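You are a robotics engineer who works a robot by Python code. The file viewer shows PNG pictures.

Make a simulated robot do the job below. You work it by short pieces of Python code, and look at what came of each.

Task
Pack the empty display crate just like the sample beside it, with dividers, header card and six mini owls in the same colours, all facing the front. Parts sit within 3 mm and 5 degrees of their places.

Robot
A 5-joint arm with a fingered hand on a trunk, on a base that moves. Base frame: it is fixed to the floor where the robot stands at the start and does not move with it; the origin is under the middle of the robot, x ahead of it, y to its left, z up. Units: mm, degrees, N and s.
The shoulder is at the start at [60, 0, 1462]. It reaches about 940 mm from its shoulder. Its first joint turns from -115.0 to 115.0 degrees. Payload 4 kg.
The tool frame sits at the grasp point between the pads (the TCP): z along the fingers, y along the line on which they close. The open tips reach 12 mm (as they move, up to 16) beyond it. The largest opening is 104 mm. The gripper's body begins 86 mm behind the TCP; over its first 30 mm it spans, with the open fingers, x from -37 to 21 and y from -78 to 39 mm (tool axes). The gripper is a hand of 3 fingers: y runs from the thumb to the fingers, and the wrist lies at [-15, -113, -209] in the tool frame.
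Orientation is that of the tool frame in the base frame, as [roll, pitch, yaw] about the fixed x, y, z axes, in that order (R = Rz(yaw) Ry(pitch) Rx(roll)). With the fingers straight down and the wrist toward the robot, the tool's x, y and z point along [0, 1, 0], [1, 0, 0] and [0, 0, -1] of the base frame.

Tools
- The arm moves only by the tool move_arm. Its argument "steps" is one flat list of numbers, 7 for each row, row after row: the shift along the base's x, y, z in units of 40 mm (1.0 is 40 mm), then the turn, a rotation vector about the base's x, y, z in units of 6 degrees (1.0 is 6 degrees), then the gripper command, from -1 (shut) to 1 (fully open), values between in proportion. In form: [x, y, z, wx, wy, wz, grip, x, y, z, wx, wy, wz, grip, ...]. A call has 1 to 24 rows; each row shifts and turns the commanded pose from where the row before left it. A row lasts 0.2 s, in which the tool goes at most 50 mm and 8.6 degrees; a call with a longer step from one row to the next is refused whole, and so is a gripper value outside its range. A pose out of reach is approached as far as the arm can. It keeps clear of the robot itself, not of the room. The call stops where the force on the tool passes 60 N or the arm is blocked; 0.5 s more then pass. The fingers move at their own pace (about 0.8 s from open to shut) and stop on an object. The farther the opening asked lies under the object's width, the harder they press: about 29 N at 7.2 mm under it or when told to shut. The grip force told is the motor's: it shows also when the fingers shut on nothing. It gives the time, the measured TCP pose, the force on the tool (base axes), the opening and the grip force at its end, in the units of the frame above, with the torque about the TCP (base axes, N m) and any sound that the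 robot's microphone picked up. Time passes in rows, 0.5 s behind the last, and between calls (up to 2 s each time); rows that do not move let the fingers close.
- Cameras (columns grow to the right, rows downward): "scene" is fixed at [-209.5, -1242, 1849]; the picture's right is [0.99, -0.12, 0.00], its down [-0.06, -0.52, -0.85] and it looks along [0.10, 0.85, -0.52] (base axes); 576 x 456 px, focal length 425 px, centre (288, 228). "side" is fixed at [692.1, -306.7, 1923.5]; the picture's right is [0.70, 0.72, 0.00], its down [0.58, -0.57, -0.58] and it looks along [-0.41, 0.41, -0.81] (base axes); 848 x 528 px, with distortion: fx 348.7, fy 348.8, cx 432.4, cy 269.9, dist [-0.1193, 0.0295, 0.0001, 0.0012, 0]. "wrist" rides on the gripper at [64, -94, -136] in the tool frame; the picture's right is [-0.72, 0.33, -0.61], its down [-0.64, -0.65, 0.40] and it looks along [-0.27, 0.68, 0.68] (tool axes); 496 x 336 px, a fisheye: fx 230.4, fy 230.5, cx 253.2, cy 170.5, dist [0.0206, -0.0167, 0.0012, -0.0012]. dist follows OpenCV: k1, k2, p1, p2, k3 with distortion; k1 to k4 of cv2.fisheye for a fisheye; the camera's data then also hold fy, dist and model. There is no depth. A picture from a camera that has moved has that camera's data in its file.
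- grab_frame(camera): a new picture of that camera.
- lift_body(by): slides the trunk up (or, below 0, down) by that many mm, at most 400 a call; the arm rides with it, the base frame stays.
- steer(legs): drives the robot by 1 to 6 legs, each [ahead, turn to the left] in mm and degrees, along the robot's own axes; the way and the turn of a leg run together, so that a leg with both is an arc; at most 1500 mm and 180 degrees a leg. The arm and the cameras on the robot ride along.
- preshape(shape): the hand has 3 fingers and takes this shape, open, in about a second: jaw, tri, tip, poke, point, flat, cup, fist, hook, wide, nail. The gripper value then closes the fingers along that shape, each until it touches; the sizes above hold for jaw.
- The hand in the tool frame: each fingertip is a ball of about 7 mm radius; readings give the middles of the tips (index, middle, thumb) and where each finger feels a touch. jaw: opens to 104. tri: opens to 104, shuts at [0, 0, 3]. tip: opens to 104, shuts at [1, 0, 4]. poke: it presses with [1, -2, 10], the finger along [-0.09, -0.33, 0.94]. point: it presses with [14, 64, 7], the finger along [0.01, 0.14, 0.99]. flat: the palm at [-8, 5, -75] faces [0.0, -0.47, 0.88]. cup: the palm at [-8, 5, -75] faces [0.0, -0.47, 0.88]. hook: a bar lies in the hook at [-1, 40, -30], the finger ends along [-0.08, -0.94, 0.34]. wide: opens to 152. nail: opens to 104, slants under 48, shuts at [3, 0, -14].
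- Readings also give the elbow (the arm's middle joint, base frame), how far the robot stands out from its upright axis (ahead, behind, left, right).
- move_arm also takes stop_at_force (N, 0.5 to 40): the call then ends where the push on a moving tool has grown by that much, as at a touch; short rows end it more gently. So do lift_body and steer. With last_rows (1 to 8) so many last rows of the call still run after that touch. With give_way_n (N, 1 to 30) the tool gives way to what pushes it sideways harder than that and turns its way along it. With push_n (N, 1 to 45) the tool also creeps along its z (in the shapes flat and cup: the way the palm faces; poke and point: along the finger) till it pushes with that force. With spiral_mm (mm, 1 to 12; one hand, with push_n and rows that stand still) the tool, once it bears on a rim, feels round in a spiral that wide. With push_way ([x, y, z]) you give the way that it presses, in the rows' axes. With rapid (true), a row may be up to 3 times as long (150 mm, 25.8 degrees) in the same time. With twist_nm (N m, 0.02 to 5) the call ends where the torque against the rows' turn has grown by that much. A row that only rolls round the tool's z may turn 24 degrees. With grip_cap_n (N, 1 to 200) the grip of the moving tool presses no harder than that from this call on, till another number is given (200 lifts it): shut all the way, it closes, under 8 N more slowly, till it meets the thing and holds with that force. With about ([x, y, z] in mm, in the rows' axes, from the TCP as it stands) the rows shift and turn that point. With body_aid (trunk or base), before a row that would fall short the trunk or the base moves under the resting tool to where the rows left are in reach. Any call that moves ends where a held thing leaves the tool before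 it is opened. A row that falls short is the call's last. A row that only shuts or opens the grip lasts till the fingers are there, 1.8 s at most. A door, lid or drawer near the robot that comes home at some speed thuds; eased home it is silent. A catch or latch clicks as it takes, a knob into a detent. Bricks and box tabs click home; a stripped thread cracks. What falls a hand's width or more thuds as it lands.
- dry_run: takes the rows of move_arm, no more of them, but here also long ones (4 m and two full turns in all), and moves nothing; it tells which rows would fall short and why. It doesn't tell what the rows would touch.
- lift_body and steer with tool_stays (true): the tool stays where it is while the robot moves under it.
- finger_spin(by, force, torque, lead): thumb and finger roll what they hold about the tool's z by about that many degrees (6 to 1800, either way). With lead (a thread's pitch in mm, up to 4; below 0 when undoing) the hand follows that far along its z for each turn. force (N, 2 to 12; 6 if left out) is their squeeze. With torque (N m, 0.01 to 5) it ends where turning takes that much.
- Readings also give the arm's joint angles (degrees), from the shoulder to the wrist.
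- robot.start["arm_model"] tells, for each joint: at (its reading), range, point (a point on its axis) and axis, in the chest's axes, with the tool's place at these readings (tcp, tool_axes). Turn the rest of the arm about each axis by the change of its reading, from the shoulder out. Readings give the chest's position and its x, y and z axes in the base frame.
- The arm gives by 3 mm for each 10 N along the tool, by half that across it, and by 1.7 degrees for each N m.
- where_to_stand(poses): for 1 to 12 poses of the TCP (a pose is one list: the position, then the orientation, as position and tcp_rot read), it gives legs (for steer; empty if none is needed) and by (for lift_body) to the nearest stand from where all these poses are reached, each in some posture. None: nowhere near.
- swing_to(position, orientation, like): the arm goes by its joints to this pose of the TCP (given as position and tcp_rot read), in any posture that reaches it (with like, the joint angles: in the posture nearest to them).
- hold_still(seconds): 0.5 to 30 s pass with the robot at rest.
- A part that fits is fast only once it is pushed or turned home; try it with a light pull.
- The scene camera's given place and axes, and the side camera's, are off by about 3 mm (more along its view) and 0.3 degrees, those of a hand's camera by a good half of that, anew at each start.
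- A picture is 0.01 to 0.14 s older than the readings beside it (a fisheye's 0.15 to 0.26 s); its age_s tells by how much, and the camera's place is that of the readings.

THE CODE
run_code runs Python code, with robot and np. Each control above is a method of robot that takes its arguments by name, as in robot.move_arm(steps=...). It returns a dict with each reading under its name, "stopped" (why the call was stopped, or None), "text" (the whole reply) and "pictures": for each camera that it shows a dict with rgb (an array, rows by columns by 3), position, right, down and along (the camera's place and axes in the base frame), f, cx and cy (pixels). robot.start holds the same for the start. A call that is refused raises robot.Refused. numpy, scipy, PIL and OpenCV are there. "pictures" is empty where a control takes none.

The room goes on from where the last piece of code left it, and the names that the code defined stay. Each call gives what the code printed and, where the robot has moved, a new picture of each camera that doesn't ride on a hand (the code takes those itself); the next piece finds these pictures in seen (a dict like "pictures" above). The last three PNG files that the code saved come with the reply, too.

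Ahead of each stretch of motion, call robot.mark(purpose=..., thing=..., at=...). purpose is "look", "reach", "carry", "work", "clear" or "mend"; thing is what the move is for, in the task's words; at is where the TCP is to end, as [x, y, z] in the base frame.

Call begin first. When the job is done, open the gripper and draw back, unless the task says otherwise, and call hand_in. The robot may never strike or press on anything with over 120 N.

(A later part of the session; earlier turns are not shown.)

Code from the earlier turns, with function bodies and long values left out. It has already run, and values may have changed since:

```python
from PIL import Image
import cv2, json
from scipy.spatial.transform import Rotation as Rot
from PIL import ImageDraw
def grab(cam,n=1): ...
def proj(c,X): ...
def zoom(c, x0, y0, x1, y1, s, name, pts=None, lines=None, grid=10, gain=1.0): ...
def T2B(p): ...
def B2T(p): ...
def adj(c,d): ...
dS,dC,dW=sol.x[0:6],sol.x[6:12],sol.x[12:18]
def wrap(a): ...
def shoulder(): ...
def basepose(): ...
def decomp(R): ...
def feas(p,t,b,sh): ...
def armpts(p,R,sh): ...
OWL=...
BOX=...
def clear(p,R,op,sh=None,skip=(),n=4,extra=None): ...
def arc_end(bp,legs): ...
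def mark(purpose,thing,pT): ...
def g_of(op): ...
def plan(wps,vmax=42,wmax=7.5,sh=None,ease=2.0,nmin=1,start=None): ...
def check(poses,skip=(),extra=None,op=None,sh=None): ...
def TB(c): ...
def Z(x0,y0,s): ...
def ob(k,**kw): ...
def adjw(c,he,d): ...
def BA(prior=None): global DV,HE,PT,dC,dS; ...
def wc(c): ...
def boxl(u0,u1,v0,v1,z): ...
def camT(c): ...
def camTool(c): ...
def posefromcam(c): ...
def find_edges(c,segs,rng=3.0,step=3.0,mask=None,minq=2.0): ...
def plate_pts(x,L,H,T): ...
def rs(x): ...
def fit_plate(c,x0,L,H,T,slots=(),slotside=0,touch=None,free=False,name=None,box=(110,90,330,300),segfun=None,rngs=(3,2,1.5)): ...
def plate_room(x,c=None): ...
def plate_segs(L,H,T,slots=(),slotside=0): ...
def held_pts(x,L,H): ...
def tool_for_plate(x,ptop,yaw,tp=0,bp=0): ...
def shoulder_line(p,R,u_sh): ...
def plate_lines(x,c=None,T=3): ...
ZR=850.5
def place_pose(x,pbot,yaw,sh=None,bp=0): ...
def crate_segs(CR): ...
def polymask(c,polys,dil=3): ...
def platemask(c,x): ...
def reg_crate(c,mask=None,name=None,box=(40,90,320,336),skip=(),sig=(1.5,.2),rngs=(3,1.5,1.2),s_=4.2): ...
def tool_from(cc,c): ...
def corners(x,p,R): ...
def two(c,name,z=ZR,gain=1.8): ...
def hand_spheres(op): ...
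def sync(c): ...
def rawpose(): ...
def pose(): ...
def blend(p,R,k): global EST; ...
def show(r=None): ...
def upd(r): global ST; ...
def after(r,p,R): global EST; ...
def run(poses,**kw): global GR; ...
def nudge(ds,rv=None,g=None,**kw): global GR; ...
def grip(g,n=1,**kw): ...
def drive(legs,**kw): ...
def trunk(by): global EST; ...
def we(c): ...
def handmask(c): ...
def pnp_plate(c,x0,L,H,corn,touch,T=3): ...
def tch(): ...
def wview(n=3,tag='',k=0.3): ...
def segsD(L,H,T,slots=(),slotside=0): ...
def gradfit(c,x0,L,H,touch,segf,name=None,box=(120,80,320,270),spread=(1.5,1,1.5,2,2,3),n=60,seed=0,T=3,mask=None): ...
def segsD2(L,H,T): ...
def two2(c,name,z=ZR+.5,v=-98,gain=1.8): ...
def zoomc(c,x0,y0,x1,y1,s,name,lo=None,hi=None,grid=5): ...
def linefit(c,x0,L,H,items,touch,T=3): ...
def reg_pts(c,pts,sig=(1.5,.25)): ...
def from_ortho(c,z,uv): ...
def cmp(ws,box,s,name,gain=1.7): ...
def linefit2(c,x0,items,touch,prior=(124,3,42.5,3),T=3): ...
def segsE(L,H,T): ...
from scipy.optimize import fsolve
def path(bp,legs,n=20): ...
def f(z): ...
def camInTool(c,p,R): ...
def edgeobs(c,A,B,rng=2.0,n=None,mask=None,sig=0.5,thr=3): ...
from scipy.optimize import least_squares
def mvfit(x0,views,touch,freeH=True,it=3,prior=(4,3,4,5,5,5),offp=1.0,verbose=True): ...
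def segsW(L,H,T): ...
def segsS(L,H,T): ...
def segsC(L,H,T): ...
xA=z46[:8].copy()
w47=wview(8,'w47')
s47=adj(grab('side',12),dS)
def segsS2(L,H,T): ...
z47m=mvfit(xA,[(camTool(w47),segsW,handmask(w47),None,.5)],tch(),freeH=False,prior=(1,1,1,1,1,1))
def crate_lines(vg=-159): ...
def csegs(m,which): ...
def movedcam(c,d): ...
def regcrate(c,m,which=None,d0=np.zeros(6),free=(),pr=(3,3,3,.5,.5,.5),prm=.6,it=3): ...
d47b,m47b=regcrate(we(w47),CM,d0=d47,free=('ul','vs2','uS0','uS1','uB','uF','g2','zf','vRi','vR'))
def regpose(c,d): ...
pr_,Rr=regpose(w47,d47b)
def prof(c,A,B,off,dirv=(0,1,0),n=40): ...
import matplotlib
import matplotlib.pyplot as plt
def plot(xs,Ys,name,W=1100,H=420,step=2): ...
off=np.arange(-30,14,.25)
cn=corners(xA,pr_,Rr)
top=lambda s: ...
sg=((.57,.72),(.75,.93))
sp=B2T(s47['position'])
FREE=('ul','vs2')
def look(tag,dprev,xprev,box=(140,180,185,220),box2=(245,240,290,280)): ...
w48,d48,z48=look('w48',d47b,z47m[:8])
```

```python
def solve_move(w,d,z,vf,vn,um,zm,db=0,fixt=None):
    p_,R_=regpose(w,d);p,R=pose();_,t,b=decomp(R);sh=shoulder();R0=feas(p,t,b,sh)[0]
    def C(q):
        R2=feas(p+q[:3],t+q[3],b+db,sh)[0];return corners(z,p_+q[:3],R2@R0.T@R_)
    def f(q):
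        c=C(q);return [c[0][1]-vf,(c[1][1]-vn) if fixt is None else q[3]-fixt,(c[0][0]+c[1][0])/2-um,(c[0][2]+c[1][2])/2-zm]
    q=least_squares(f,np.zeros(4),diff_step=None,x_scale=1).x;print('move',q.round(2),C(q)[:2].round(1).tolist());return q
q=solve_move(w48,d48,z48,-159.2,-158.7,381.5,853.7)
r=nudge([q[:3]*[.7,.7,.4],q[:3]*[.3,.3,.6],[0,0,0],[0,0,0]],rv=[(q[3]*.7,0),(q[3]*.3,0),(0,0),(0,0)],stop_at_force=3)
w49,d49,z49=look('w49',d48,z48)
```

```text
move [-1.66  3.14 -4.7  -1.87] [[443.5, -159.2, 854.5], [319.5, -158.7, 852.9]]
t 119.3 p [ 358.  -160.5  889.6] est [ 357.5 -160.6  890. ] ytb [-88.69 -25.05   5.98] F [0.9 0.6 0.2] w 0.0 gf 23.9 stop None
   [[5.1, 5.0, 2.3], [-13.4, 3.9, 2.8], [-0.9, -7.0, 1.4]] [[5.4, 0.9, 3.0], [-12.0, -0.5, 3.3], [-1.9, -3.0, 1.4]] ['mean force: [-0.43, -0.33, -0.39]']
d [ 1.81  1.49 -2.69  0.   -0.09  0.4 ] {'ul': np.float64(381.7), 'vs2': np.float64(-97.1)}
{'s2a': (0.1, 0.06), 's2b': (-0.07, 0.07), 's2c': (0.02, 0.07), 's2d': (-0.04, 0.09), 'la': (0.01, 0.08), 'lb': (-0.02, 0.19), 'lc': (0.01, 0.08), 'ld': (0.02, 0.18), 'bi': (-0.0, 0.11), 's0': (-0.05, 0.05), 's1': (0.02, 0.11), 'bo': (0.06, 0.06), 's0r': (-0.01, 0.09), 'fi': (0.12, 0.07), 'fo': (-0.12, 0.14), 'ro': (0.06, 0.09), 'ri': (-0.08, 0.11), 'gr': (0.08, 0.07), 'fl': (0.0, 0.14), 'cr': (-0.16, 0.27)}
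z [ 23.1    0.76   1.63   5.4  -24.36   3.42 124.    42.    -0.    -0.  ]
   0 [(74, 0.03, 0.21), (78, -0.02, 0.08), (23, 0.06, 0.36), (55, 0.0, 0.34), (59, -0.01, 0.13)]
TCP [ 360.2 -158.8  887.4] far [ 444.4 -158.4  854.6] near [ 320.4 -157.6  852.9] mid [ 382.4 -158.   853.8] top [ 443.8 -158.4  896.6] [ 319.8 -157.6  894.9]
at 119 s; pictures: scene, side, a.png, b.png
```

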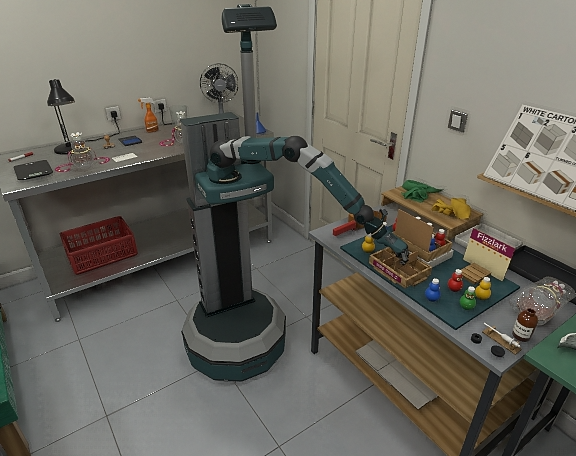

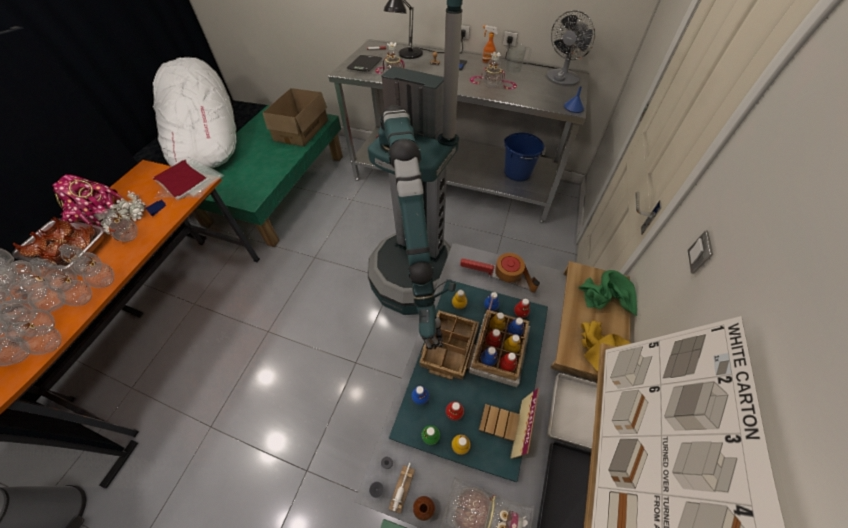

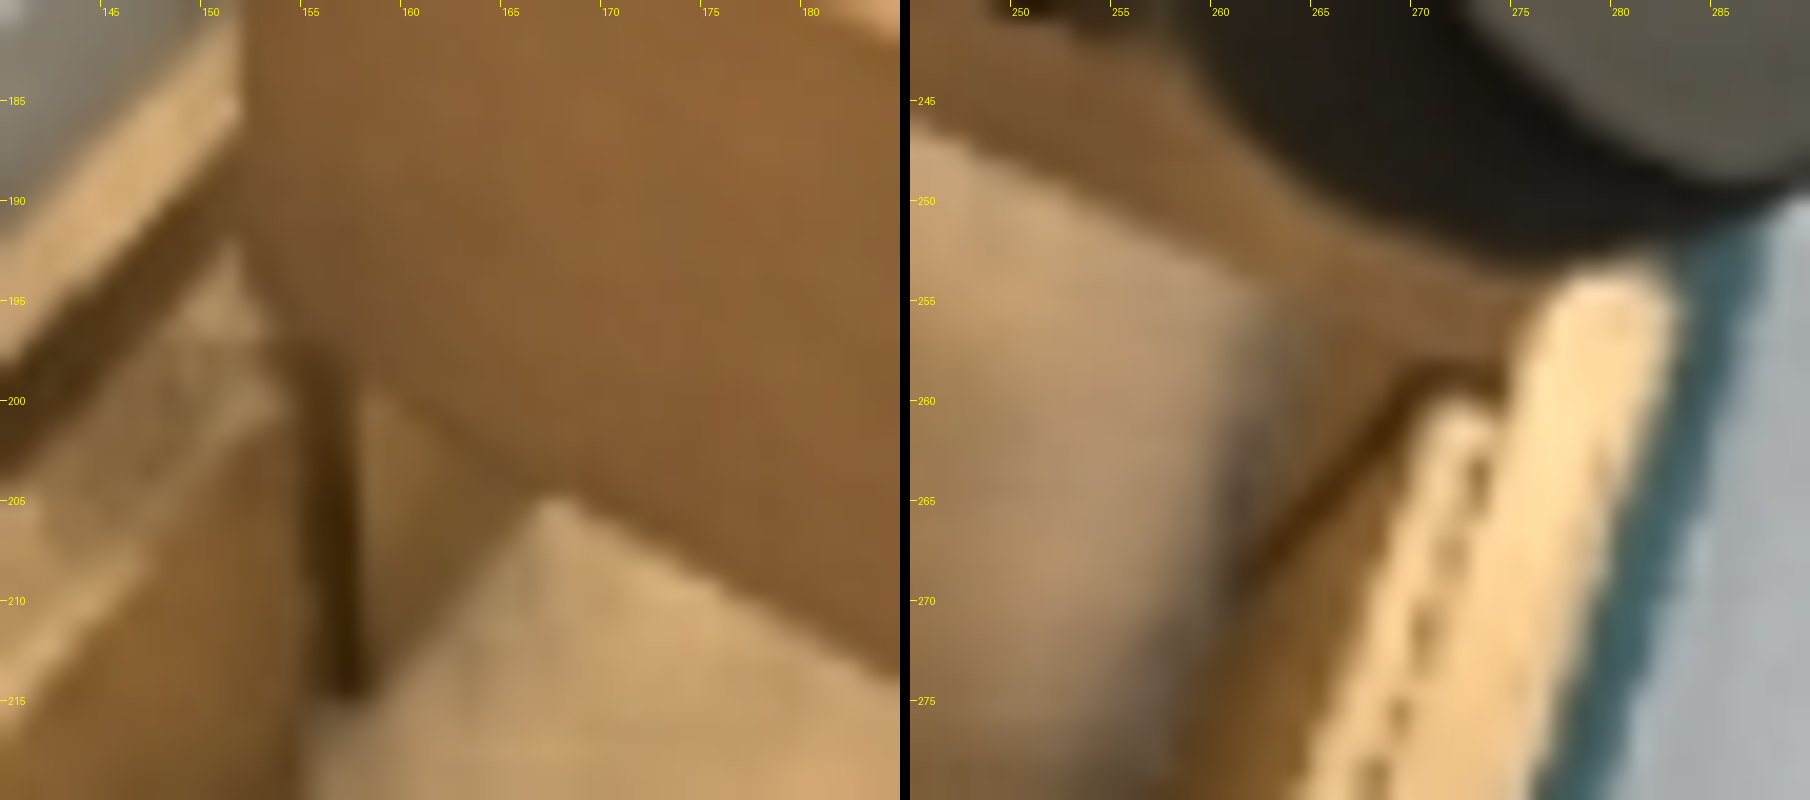

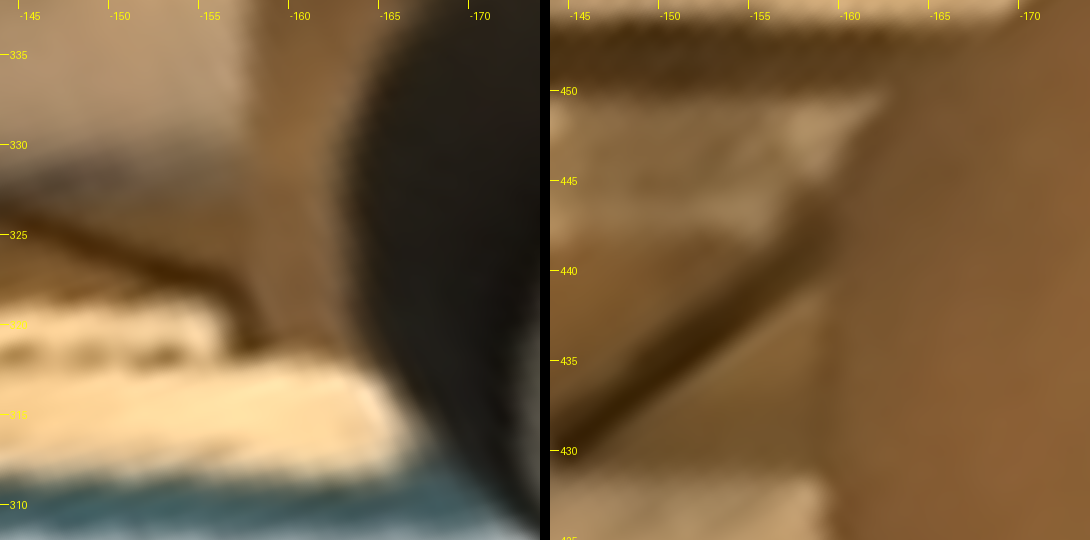

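```python
r=nudge([[-0.9,-1.0,-0.6],[0,0,-1.5],[0,0,-2.5],[0,0,-3],[0,0,0],[0,0,0]],stop_at_force=3)
w50,d50,z50=look('w50',d49,z49)
```

```text
t 120.7 p [ 357.7 -161.4  881.1] est [ 356.8 -161.3  882.2] ytb [-88.78 -24.84   5.81] F [ 0.   0.7 -0.2] w 0.0 gf 23.9 stop None
   [[5.1, 5.0, 2.3], [-13.4, 3.9, 2.8], [-0.9, -7.0, 1.4]] [[4.2, 1.0, 3.1], [-12.0, -0.3, 3.7], [-1.2, -2.4, 1.6]] ['mean force: [-0.02, 0.09, 0.07]']
d [ 1.54  1.76 -2.28  0.02 -0.03  0.46] {'ul': np.float64(381.6), 'vs2': np.float64(-97.1)}
{'s2a': (0.05, 0.06), 's2b': (-0.08, 0.06), 's2c': (0.04, 0.05), 's2d': (-0.07, 0.09), 'la': (0.04, 0.09), 'lb': (-0.08, 0.26), 'lc': (0.04, 0.06), 'ld': (0.05, 0.09), 'bi': (0.07, 0.14), 's0': (-0.03, 0.05), 's1': (-0.02, 0.12), 'bo': (0.01, 0.09), 's0r': (0.02, 0.08), 'fi': (-0.08, 0.1), 'fo': (0.01, 0.18), 'ro': (0.05, 0.12), 'ri': (-0.06, 0.07), 'gr': (0.14, 0.24), 'fl': (-0.04, 0.11), 'cr': (-0.15, 0.36)}
z [ 23.23   0.64   1.78   5.67 -24.15   3.04 124.    42.    -0.     0.  ]
   0 [(77, 0.03, 0.3), (78, -0.06, 0.09), (25, 0.05, 0.35), (54, 0.05, 0.25), (58, -0.01, 0.19)]
TCP [ 359.6 -159.6  879.3] far [ 444.  -158.5  846.4] near [ 320.  -158.6  844.6] mid [ 382.  -158.6  845.5] top [ 443.4 -158.7  888.4] [ 319.4 -158.8  886.6]
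at 121 s; pictures: scene, side, a.png, b.png
```

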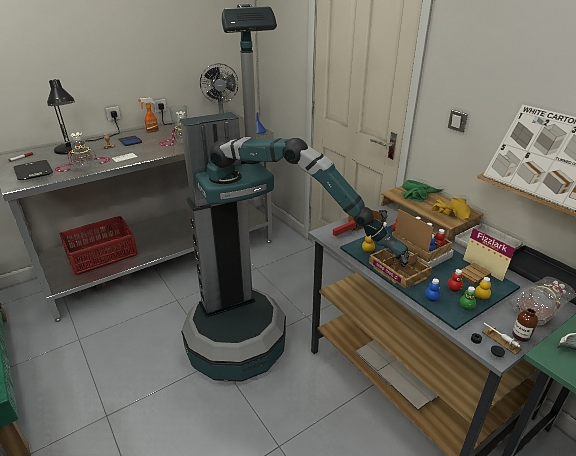

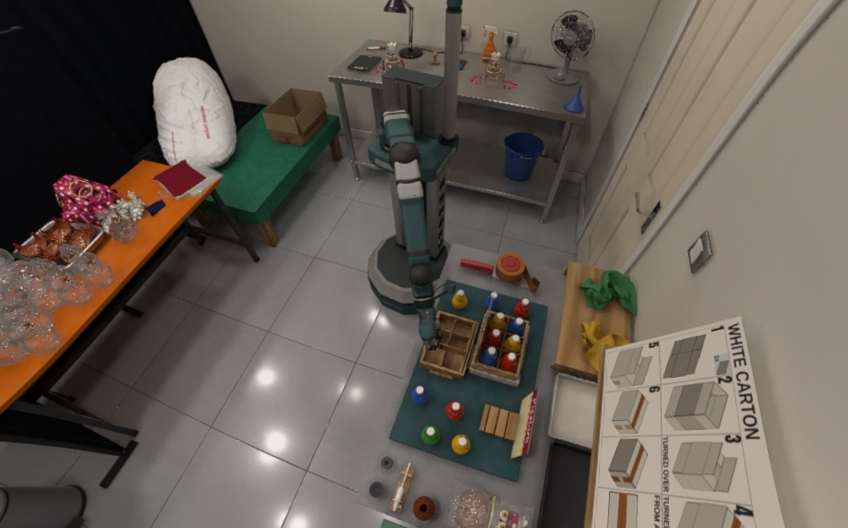

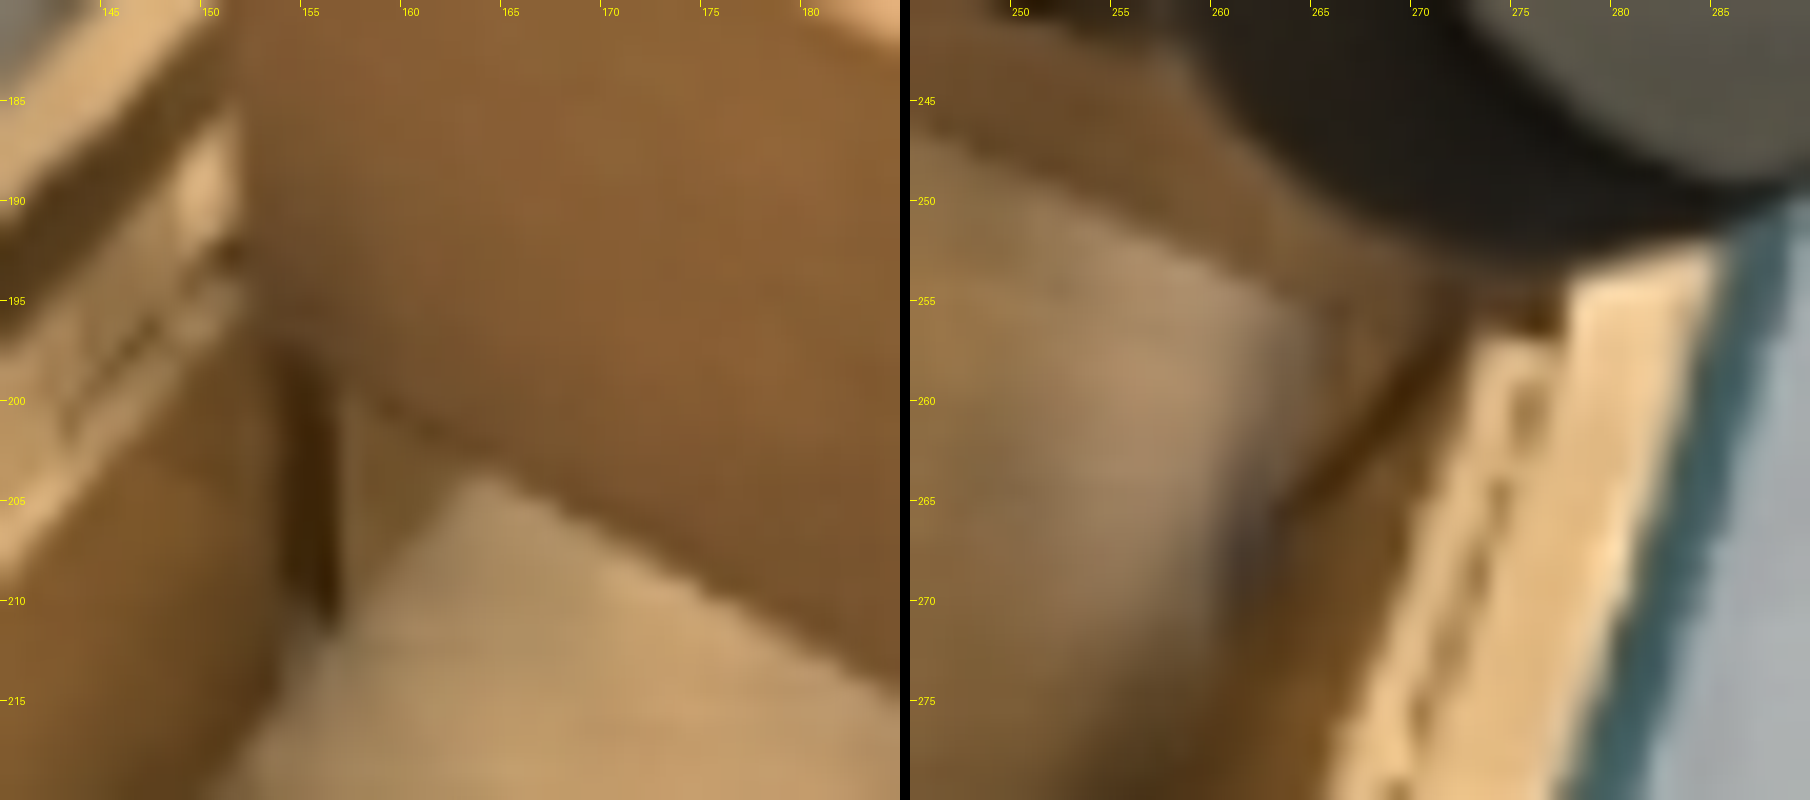

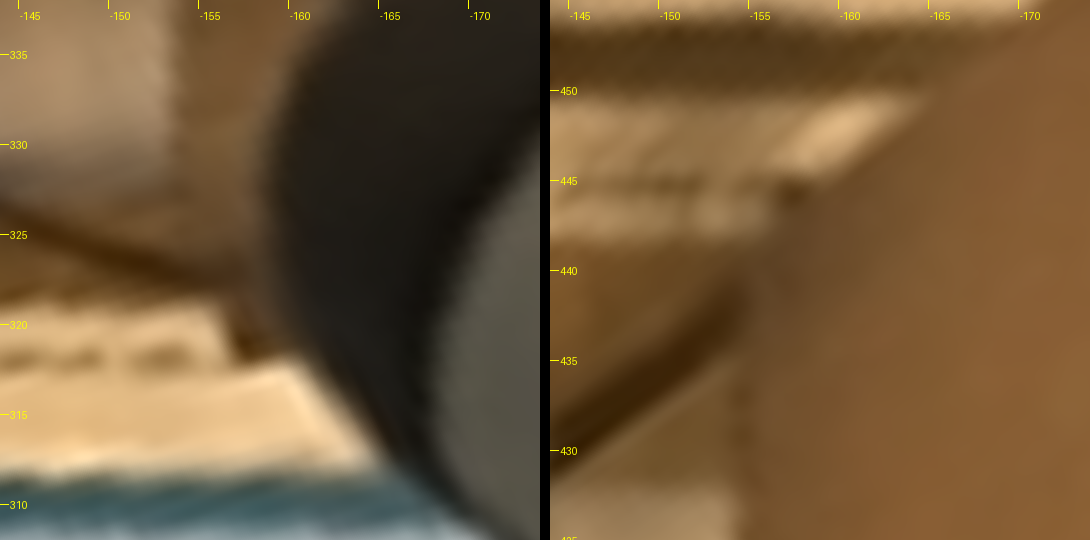

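```python
ds=[[-0.3,-0.1,-3],[-0.1,0,-4],[0,0,-4],[0,0,-4],[0,0,-4],[0,0,-4],[0,0,-3],[0,0,-2.5],[0,0,-2]]
rv=[(0.2,0),(0.2,0)]+[(0,0)]*7
r=nudge(ds,rv=rv,stop_at_force=5)
w51,d51,z51=look('w51',d50,z50)
Image.fromarray(np.clip(w51['f32']*1.6,0,255).astype(np.uint8)).crop((90,110,330,336)).resize((1200,1130),Image.BICUBIC).save('a.png')
import os;os.remove('b.png')
```

```text
t 122.8 p [ 358.  -162.3  853.3] est [ 357.  -161.7  851.7] ytb [-88.51 -24.85   6.08] F [ 0.7 -0.6  3.1] w 0.0 gf 23.5 stop None
   [[5.7, 4.0, 2.8], [-13.4, 3.9, 2.8], [-0.6, -7.6, 2.2]] [[6.0, -0.1, 2.4], [-11.6, -1.4, 2.6], [-1.7, -3.5, 2.3]] []
d [ 2.06  1.42 -1.62 -0.05 -0.15  0.24] {'ul': np.float64(381.6), 'vs2': np.float64(-97.5)}
{'s2a': (0.06, 0.07), 's2b': (-0.07, 0.06), 's2c': (0.05, 0.09), 's2d': (-0.06, 0.13), 'la': (0.03, 0.13), 'lb': (-0.04, 0.1), 'lc': (0.05, 0.09), 'ld': (0.02, 0.1), 'bi': (0.06, 0.11), 's0': (-0.09, 0.08), 's1': (-0.14, 0.07), 'bo': (0.0, 0.1), 's0r': (0.12, 0.07), 'fi': (0.67, 0.07), 'fo': (-0.77, 0.12), 'ro': (0.08, 0.11), 'ri': (0.05, 0.1), 'gr': (0.3, 0.14), 'fl': (0.18, 0.21), 'cr': (-0.06, 0.27)}
z [ 2.331e+01 -1.200e-01  1.710e+00  4.760e+00 -2.518e+01  2.720e+00
  1.240e+02  4.200e+01  0.000e+00 -0.000e+00]
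   0 [(76, -0.01, 0.17), (78, 0.0, 0.08), (22, 0.02, 0.55), (45, -0.16, 0.43), (59, -0.02, 0.12)]
TCP [ 359.9 -160.3  850.8] far [ 443.5 -159.1  816.6] near [ 319.5 -159.3  817.3] mid [ 381.5 -159.2  817. ] top [ 443.7 -158.5  858.6] [ 319.7 -158.7  859.3]
at 123 s; pictures: scene, side, a.png
```

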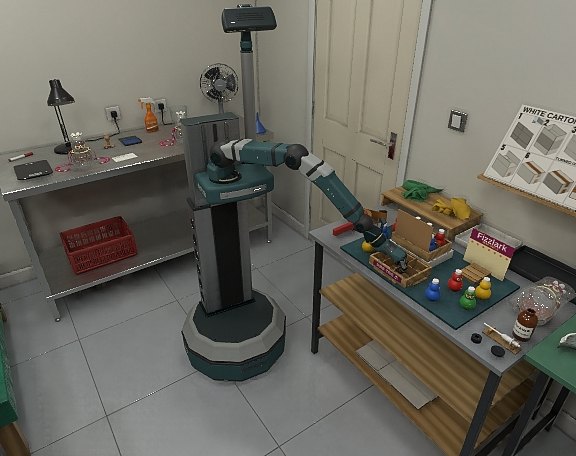

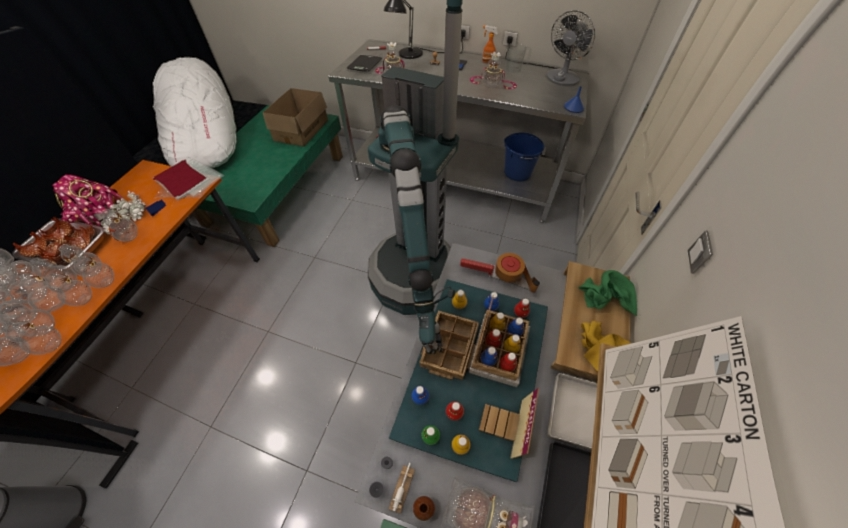

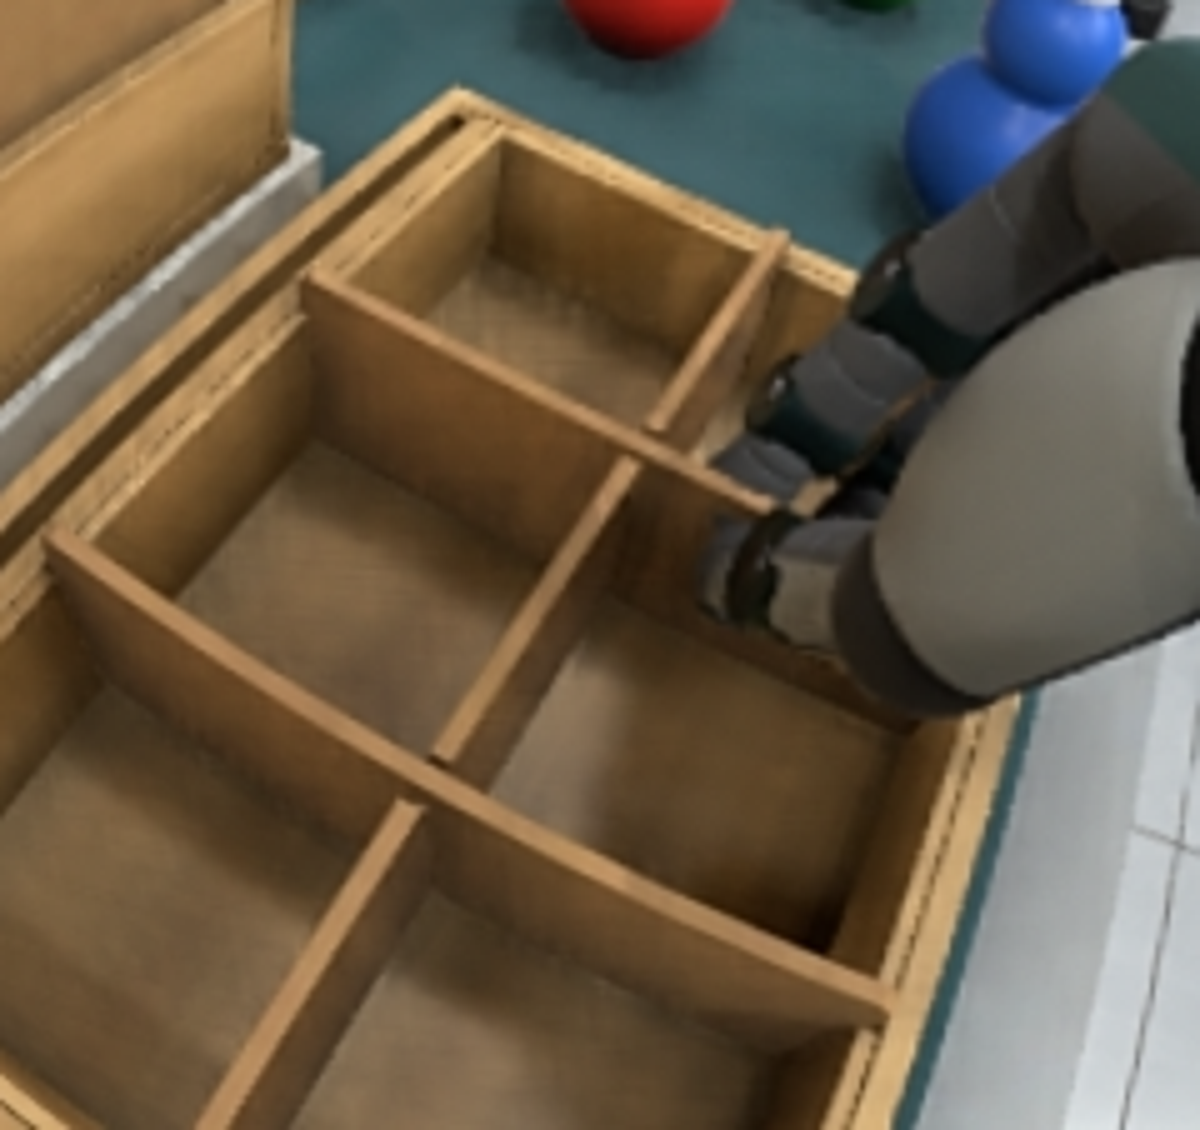

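```python
BOX['s1in']=(318,445,-160.5,-157.5,810.,859.5)
CELL={'FL':(350.4,-65.6),'FM':(350.4,-127.9),'FR':(350.4,-189.9),'BL':(412.3,-65.6),'BM':(412.3,-127.9),'BR':(412.3,-189.9)}
s_=np.array([-45,-340,1190.])
for k,q in list(OWL.items())+list(CELL.items()):
    p=np.r_[q,896.];R,yaw,_=feas(p,0,0,s_)
    print(k,round(yaw,1),round(armpts(p,R,s_)[2]),round(armpts(p,R,s_)[3]),clear(p,R,34,s_,skip=(k,),n=3))
print(robot.start['arm_model'])
```

```text
blueR 0.1 291 27 [(51.7, 'redR', 'finger'), (71.2, 'green', 'finger'), (75.0, 'mat', 'tip')]
redR -1.3 401 12 [(52.8, 'yelR', 'tip'), (65.1, 'blueR', 'thumb'), (67.0, 'green', 'ttip')]
green -12.2 362 17 [(34.6, 'yelR', 'finger'), (65.4, 'redR', 'tip'), (73.7, 'bottle', 'finger')]
yelR -10.1 450 6 [(38.8, 'bag', 'finger'), (42.9, 'green', 'thumb'), (60.1, 'redR', 'ttip')]
yelL 40.5 455 6 [(52.6, 'blueL', 'finger'), (56.6, 'crL', 'ttip'), (61.5, 'longin', 'ttip')]
blueL 36.0 557 8 [(12.7, 'shdr', 'wrist'), (35.8, 'sample', 'ttip'), (50.3, 'redL', 'finger')]
redL 31.1 645 24 [(33.6, 'shdr', 'wrist'), (36.6, 'sample', 'ttip'), (46.2, 'sowls', 'thumb')]
FL 33.0 377 15 [(25.6, 'longin', 'tip'), (30.1, 's2in', 'ttip'), (34.3, 'crL', 'tip')]
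FM 26.3 345 19 [(25.6, 'longin', 'tip'), (28.4, 's2in', 'tip'), (31.4, 's1in', 'ttip')]
FR 18.8 321 23 [(25.6, 'longin', 'tip'), (29.2, 's1in', 'tip'), (34.8, 'crF', 'ttip')]
BL 29.4 428 9 [(9.7, 'shdr', 'finger'), (18.2, 'sample', 'finger'), (27.6, 'longin', 'ttip')]
BM 23.2 399 13 [(8.8, 'shdr', 'finger'), (17.7, 'sample', 'finger'), (27.3, 'longin', 'ttip')]
BR 16.4 377 15 [(8.7, 'shdr', 'finger'), (17.6, 'sample', 'finger'), (27.1, 'longin', 'ttip')]
{'at': [32.53, 92.95, 0.0, 137.43, 0.0, -115.17, 2.79], 'range': [[-112.0, 112.0], [-18.0, 155.0], [0.0, 0.0], [2.0, 147.0], [0.0, 0.0], [-115.0, 115.0], [-172.0, 172.0]], 'point': [[60.0, 0.0, -99.9], [60.0, 0.0, 0.1], [145.7, -54.7, -5.2], [344.1, -181.2, -54.7], [290.5, -147.0, -155.9], [133.9, -47.1, -309.7], [187.3, -81.2, -339.5]], 'axis': [[0.0, 0.0, -1.0], [0.5377, 0.8432, 0.0], [0.0, 0.0, 0.0], [0.5377, 0.8432, 0.0], [0.0, 0.0, 0.0], [0.5377, 0.8432, 0.0], [0.7628, -0.4864, -0.426]], 'slides': [False, False, False, False, False, False, False], 'tcp': [310.1, -139.6, -441.1], 'tool_axes': [[0.5545, 0.831, 0.0441], [0.7247, -0.5083, 0.4653], [0.4091, -0.2261, -0.884]]}
at 123 s; pictures: none, as the robot has not moved
```

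```python
bp=basepose();sh=shoulder();tgt=np.array([-48,-335.]);HF=-50
def f(z):
    e=arc_end(bp,[(z[0],z[1]),(190,HF-bp[2]-z[1])]);h=np.radians(e[2]);return e[:2]+58*np.array([np.cos(h),np.sin(h)])-tgt
zz=fsolve(f,[700,0]);legs=[(zz[0],zz[1]),(190,HF-bp[2]-zz[1])];be=arc_end(bp,legs);pp=path(bp,legs);print(legs,be,np.linalg.norm(pp[:,:2]-[262,298],axis=1).min())
rot=lambda a:np.array([[np.cos(np.radians(a)),-np.sin(np.radians(a))],[np.sin(np.radians(a)),np.cos(np.radians(a))]])
rel=rot(-be[2])@(np.array(OWL['redR'])-be[:2]);q0=bp[:2]+rot(bp[2])@rel;print(rel,q0)
print([ (b[:2]+rot(b[2])@rel).round() for b in pp[4::5]])
g1=g_of(13)
p,R=pose();_,t0,b0=decomp(R)
mark('clear','short divider',p+[0,0,40])
r=grip(g1,1)
p,R=pose()
wps=[(p[0]-4,p[1],p[2]+28,t0+1,b0,g1),(p[0]-10,p[1]+25,p[2]+80,t0+6,b0-1,g1),(325,0,968,-7,1.5,g_of(30)),(q0[0],q0[1],965,0,0,g_of(60))]
P=plan(wps);check(P,skip=('s1in',))
```

```text
[(np.float64(695.0214184116384), np.float64(-1.5969119575505866)), (190, np.float64(49.496911957550594))] [ -85.28168136 -290.5694223   -50.        ] 327.13602727728454
[385.62354397 388.89081172] [303.58297142 138.68199989]
[array([276., -36.]), array([ 247., -210.]), array([ 217., -384.]), array([ 186., -557.]), array([ 271., -526.]), array([ 348., -477.]), array([ 412., -413.]), array([ 461., -336.])]
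t 124.1 p [ 357.  -162.1  851.4] est [ 357.  -161.7  852.1] ytb [-88.51 -24.85   6.08] F [-0.4  0.  -0.2] w 12.3 gf 0.1 stop None
   [[6.1, 12.6, 4.8], [-10.2, 13.8, 4.5], [-0.7, -15.1, 2.5]] None ['mean force: [-0.06, 0.06, 1.35]']
11 rows; clearance [(9.8, 'longin', 'tip', 0), (20.0, 'crF', 'tip', 0), (28.1, 'crR', 'finger', 0), (35.9, 's2in', 'thumb', 0), (38.6, 'mat', 'tip', 0), (55.4, 'yelL', 'tip', 7)] wrist dist 641
at 124 s; pictures: scene, side
```

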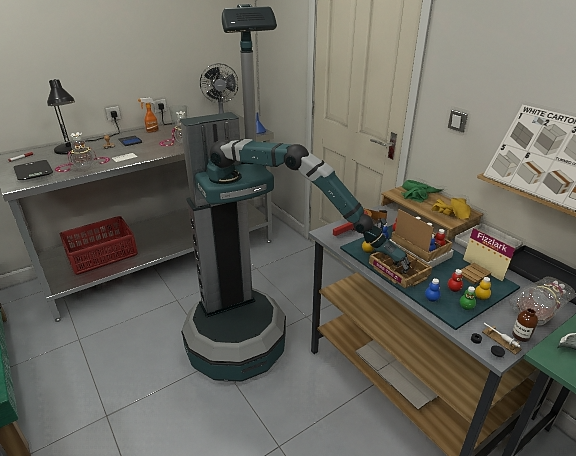

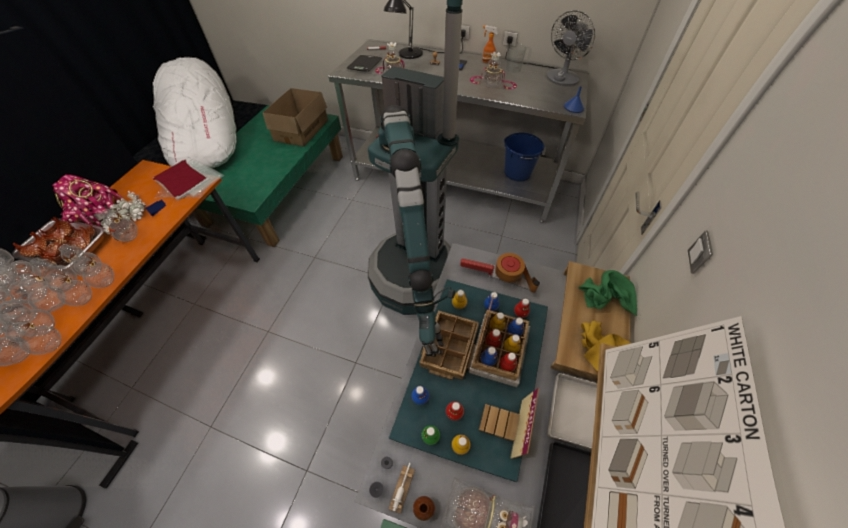

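```python
mark('reach','red owl',[460.5,-336,897])
r=run(P)
w52=wview(8,'w52')
r=upd(robot.preshape(shape='tip'));GR=1.0;show();print(r['text'])
w53=wview(8,'w53')
Image.fromarray(np.clip(w53['f32']*1.3,0,255).astype(np.uint8)).resize((1488,1008),Image.BICUBIC).save('a.png')
```

```text
t 126.8 p [303.  138.9 966. ] est [303.4 138.7 965.2] ytb [-49.6  -0.   -0. ] F [-0.1 -0.4  0.7] w 57.7 gf 0.1 stop None
   [[6.1, 36.7, 4.0], [-11.5, 36.4, 3.9], [-0.1, -37.1, 3.6]] None []
t 127.7 p [303.5 139.  966. ] est [303.4 138.5 965.9] ytb [-49.6   0.   -0.1] F [-1.1  0.1 -0.6] w 89.4 gf 0.1 stop None
time_s: 127.7
position: [204.1, 264.1, 966.0]
tcp_rot: [-179.9, 0.0, 68.1]
wrist_force: [-1.0, -0.4, -0.6]
torque: [-0.01, 0.02, -0.01]
gripper_width: 89.4
grip_force: 0.1
shape: tip
fingertips: [[0.4, 58.6, 2.1], [-8.7, -3.7, -45.0], [-0.4, -58.6, 0.9]]
joint angles: [-48.4, 28.7, 0.0, 122.9, 0.0, -8.6, 0.1]
elbow: [-91.8, 370.7, 1467.5]
trunk travel left (down, up): [-703.0, 287.0]
robot x, y, heading: [-292.2, 495.0, -70.2]
stands out: [437.0, 286.0, 447.0, 326.0]
chest position: [-295.1, 496.4, 1189.8]
chest axes: [[0.3382, -0.9411, 0.0], [0.9411, 0.3382, -0.0002], [0.0002, 0.0, 1.0]]
at 133 s; pictures: scene, side, a.png
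```

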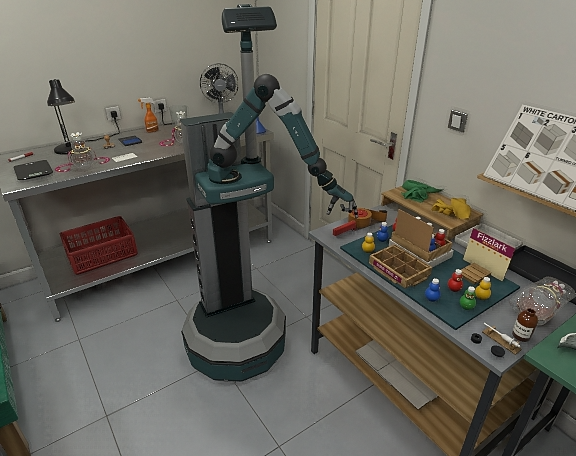

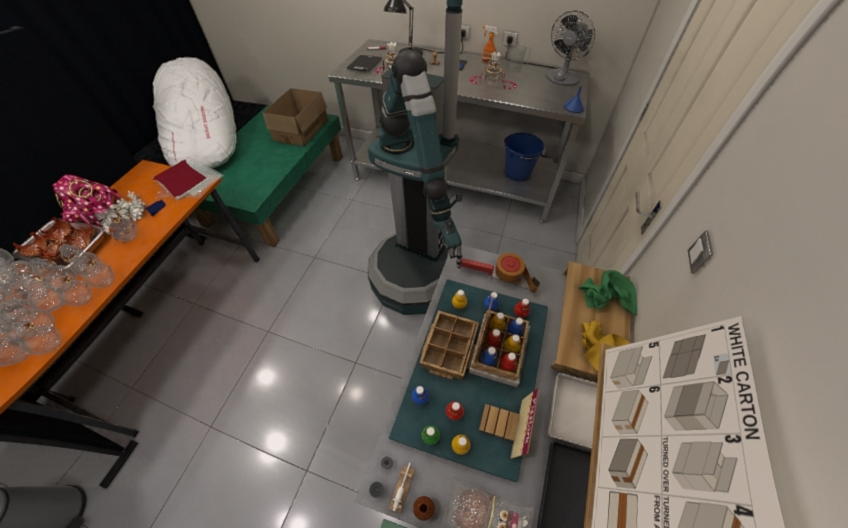

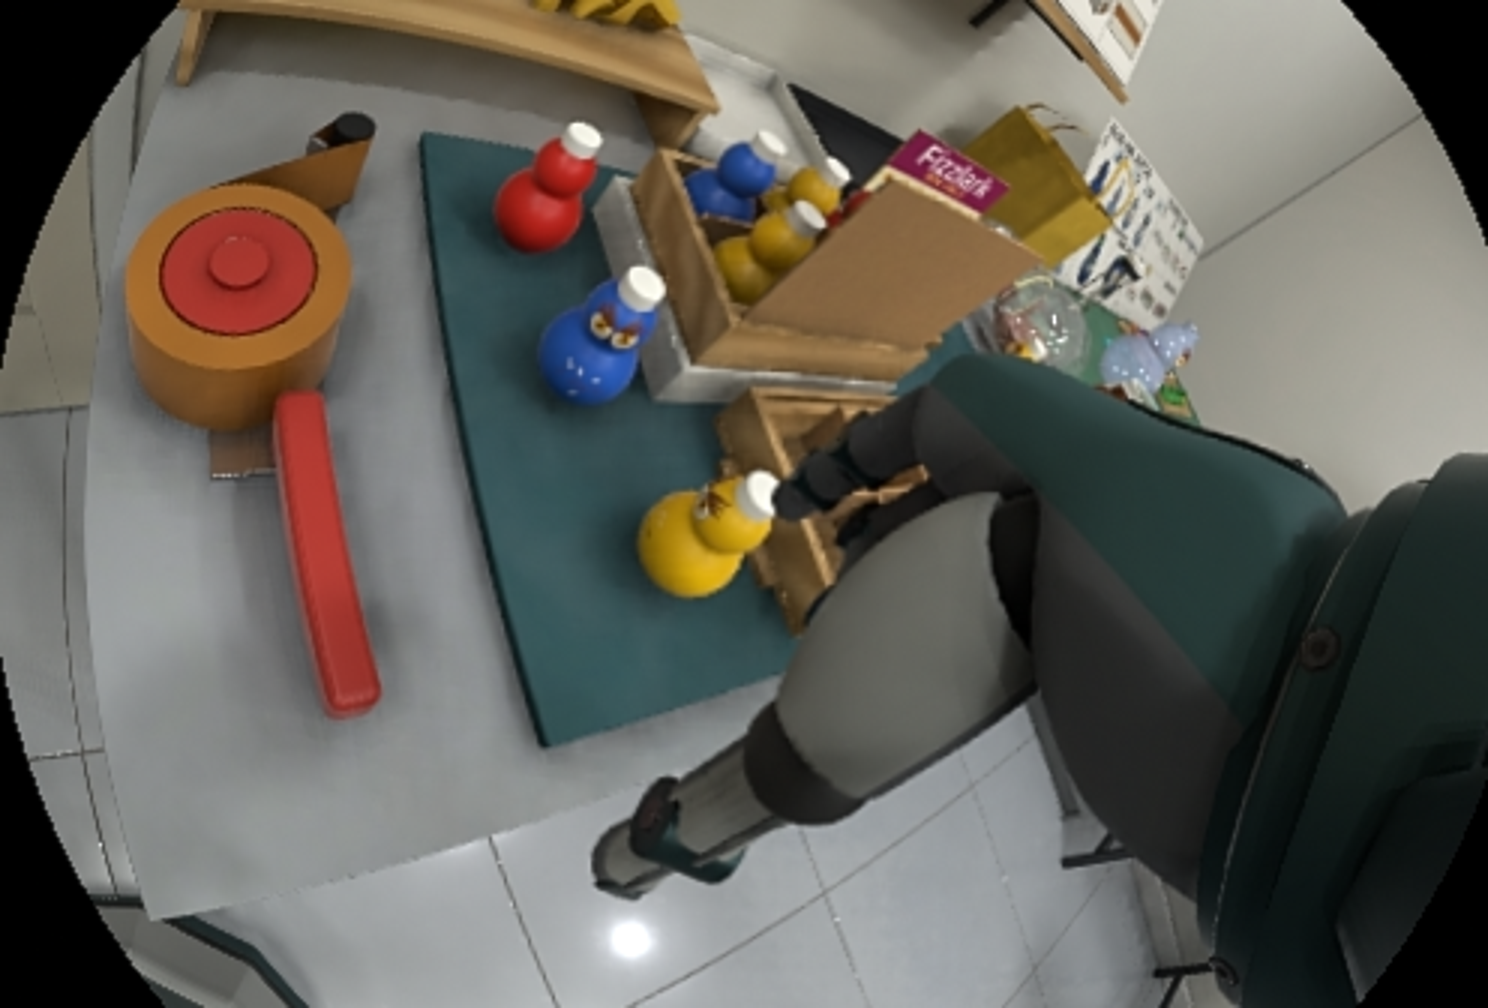

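```python
s53=adj(grab('side',12),dS);c53=adj(grab('scene',12),dC)
mark('reach','red owl',[460.5,-336,897])
r=drive([[float(a),float(b)] for a,b in legs])
w54=wview(8,'w54');show()
Image.fromarray(np.clip(w54['f32']*1.3,0,255).astype(np.uint8)).resize((1488,1008),Image.BICUBIC).save('a.png')
```

```text
t 153.4 p [ 468.5 -316.1  965.9] est [ 468.5 -316.1  965.9] ytb [-0.3  0.  -0. ] F [-0.5 -0.9  0.1] w 91.0 gf 0.0 stop None
  base [ -84.1 -288.7  -48.6] [ -41.7 -328.8 1189.5] [[0.4, 58.6, 2.1], [-9.6, -3.0, -46.6], [-0.6, -60.4, 1.3]] None
t 153.4 p [ 468.5 -316.1  965.9] est [ 468.5 -316.3  966. ] ytb [-0.3  0.  -0. ] F [-0.5 -0.9  0.1] w 91.0 gf 0.0 stop None
at 158 s; pictures: scene, side, a.png
```

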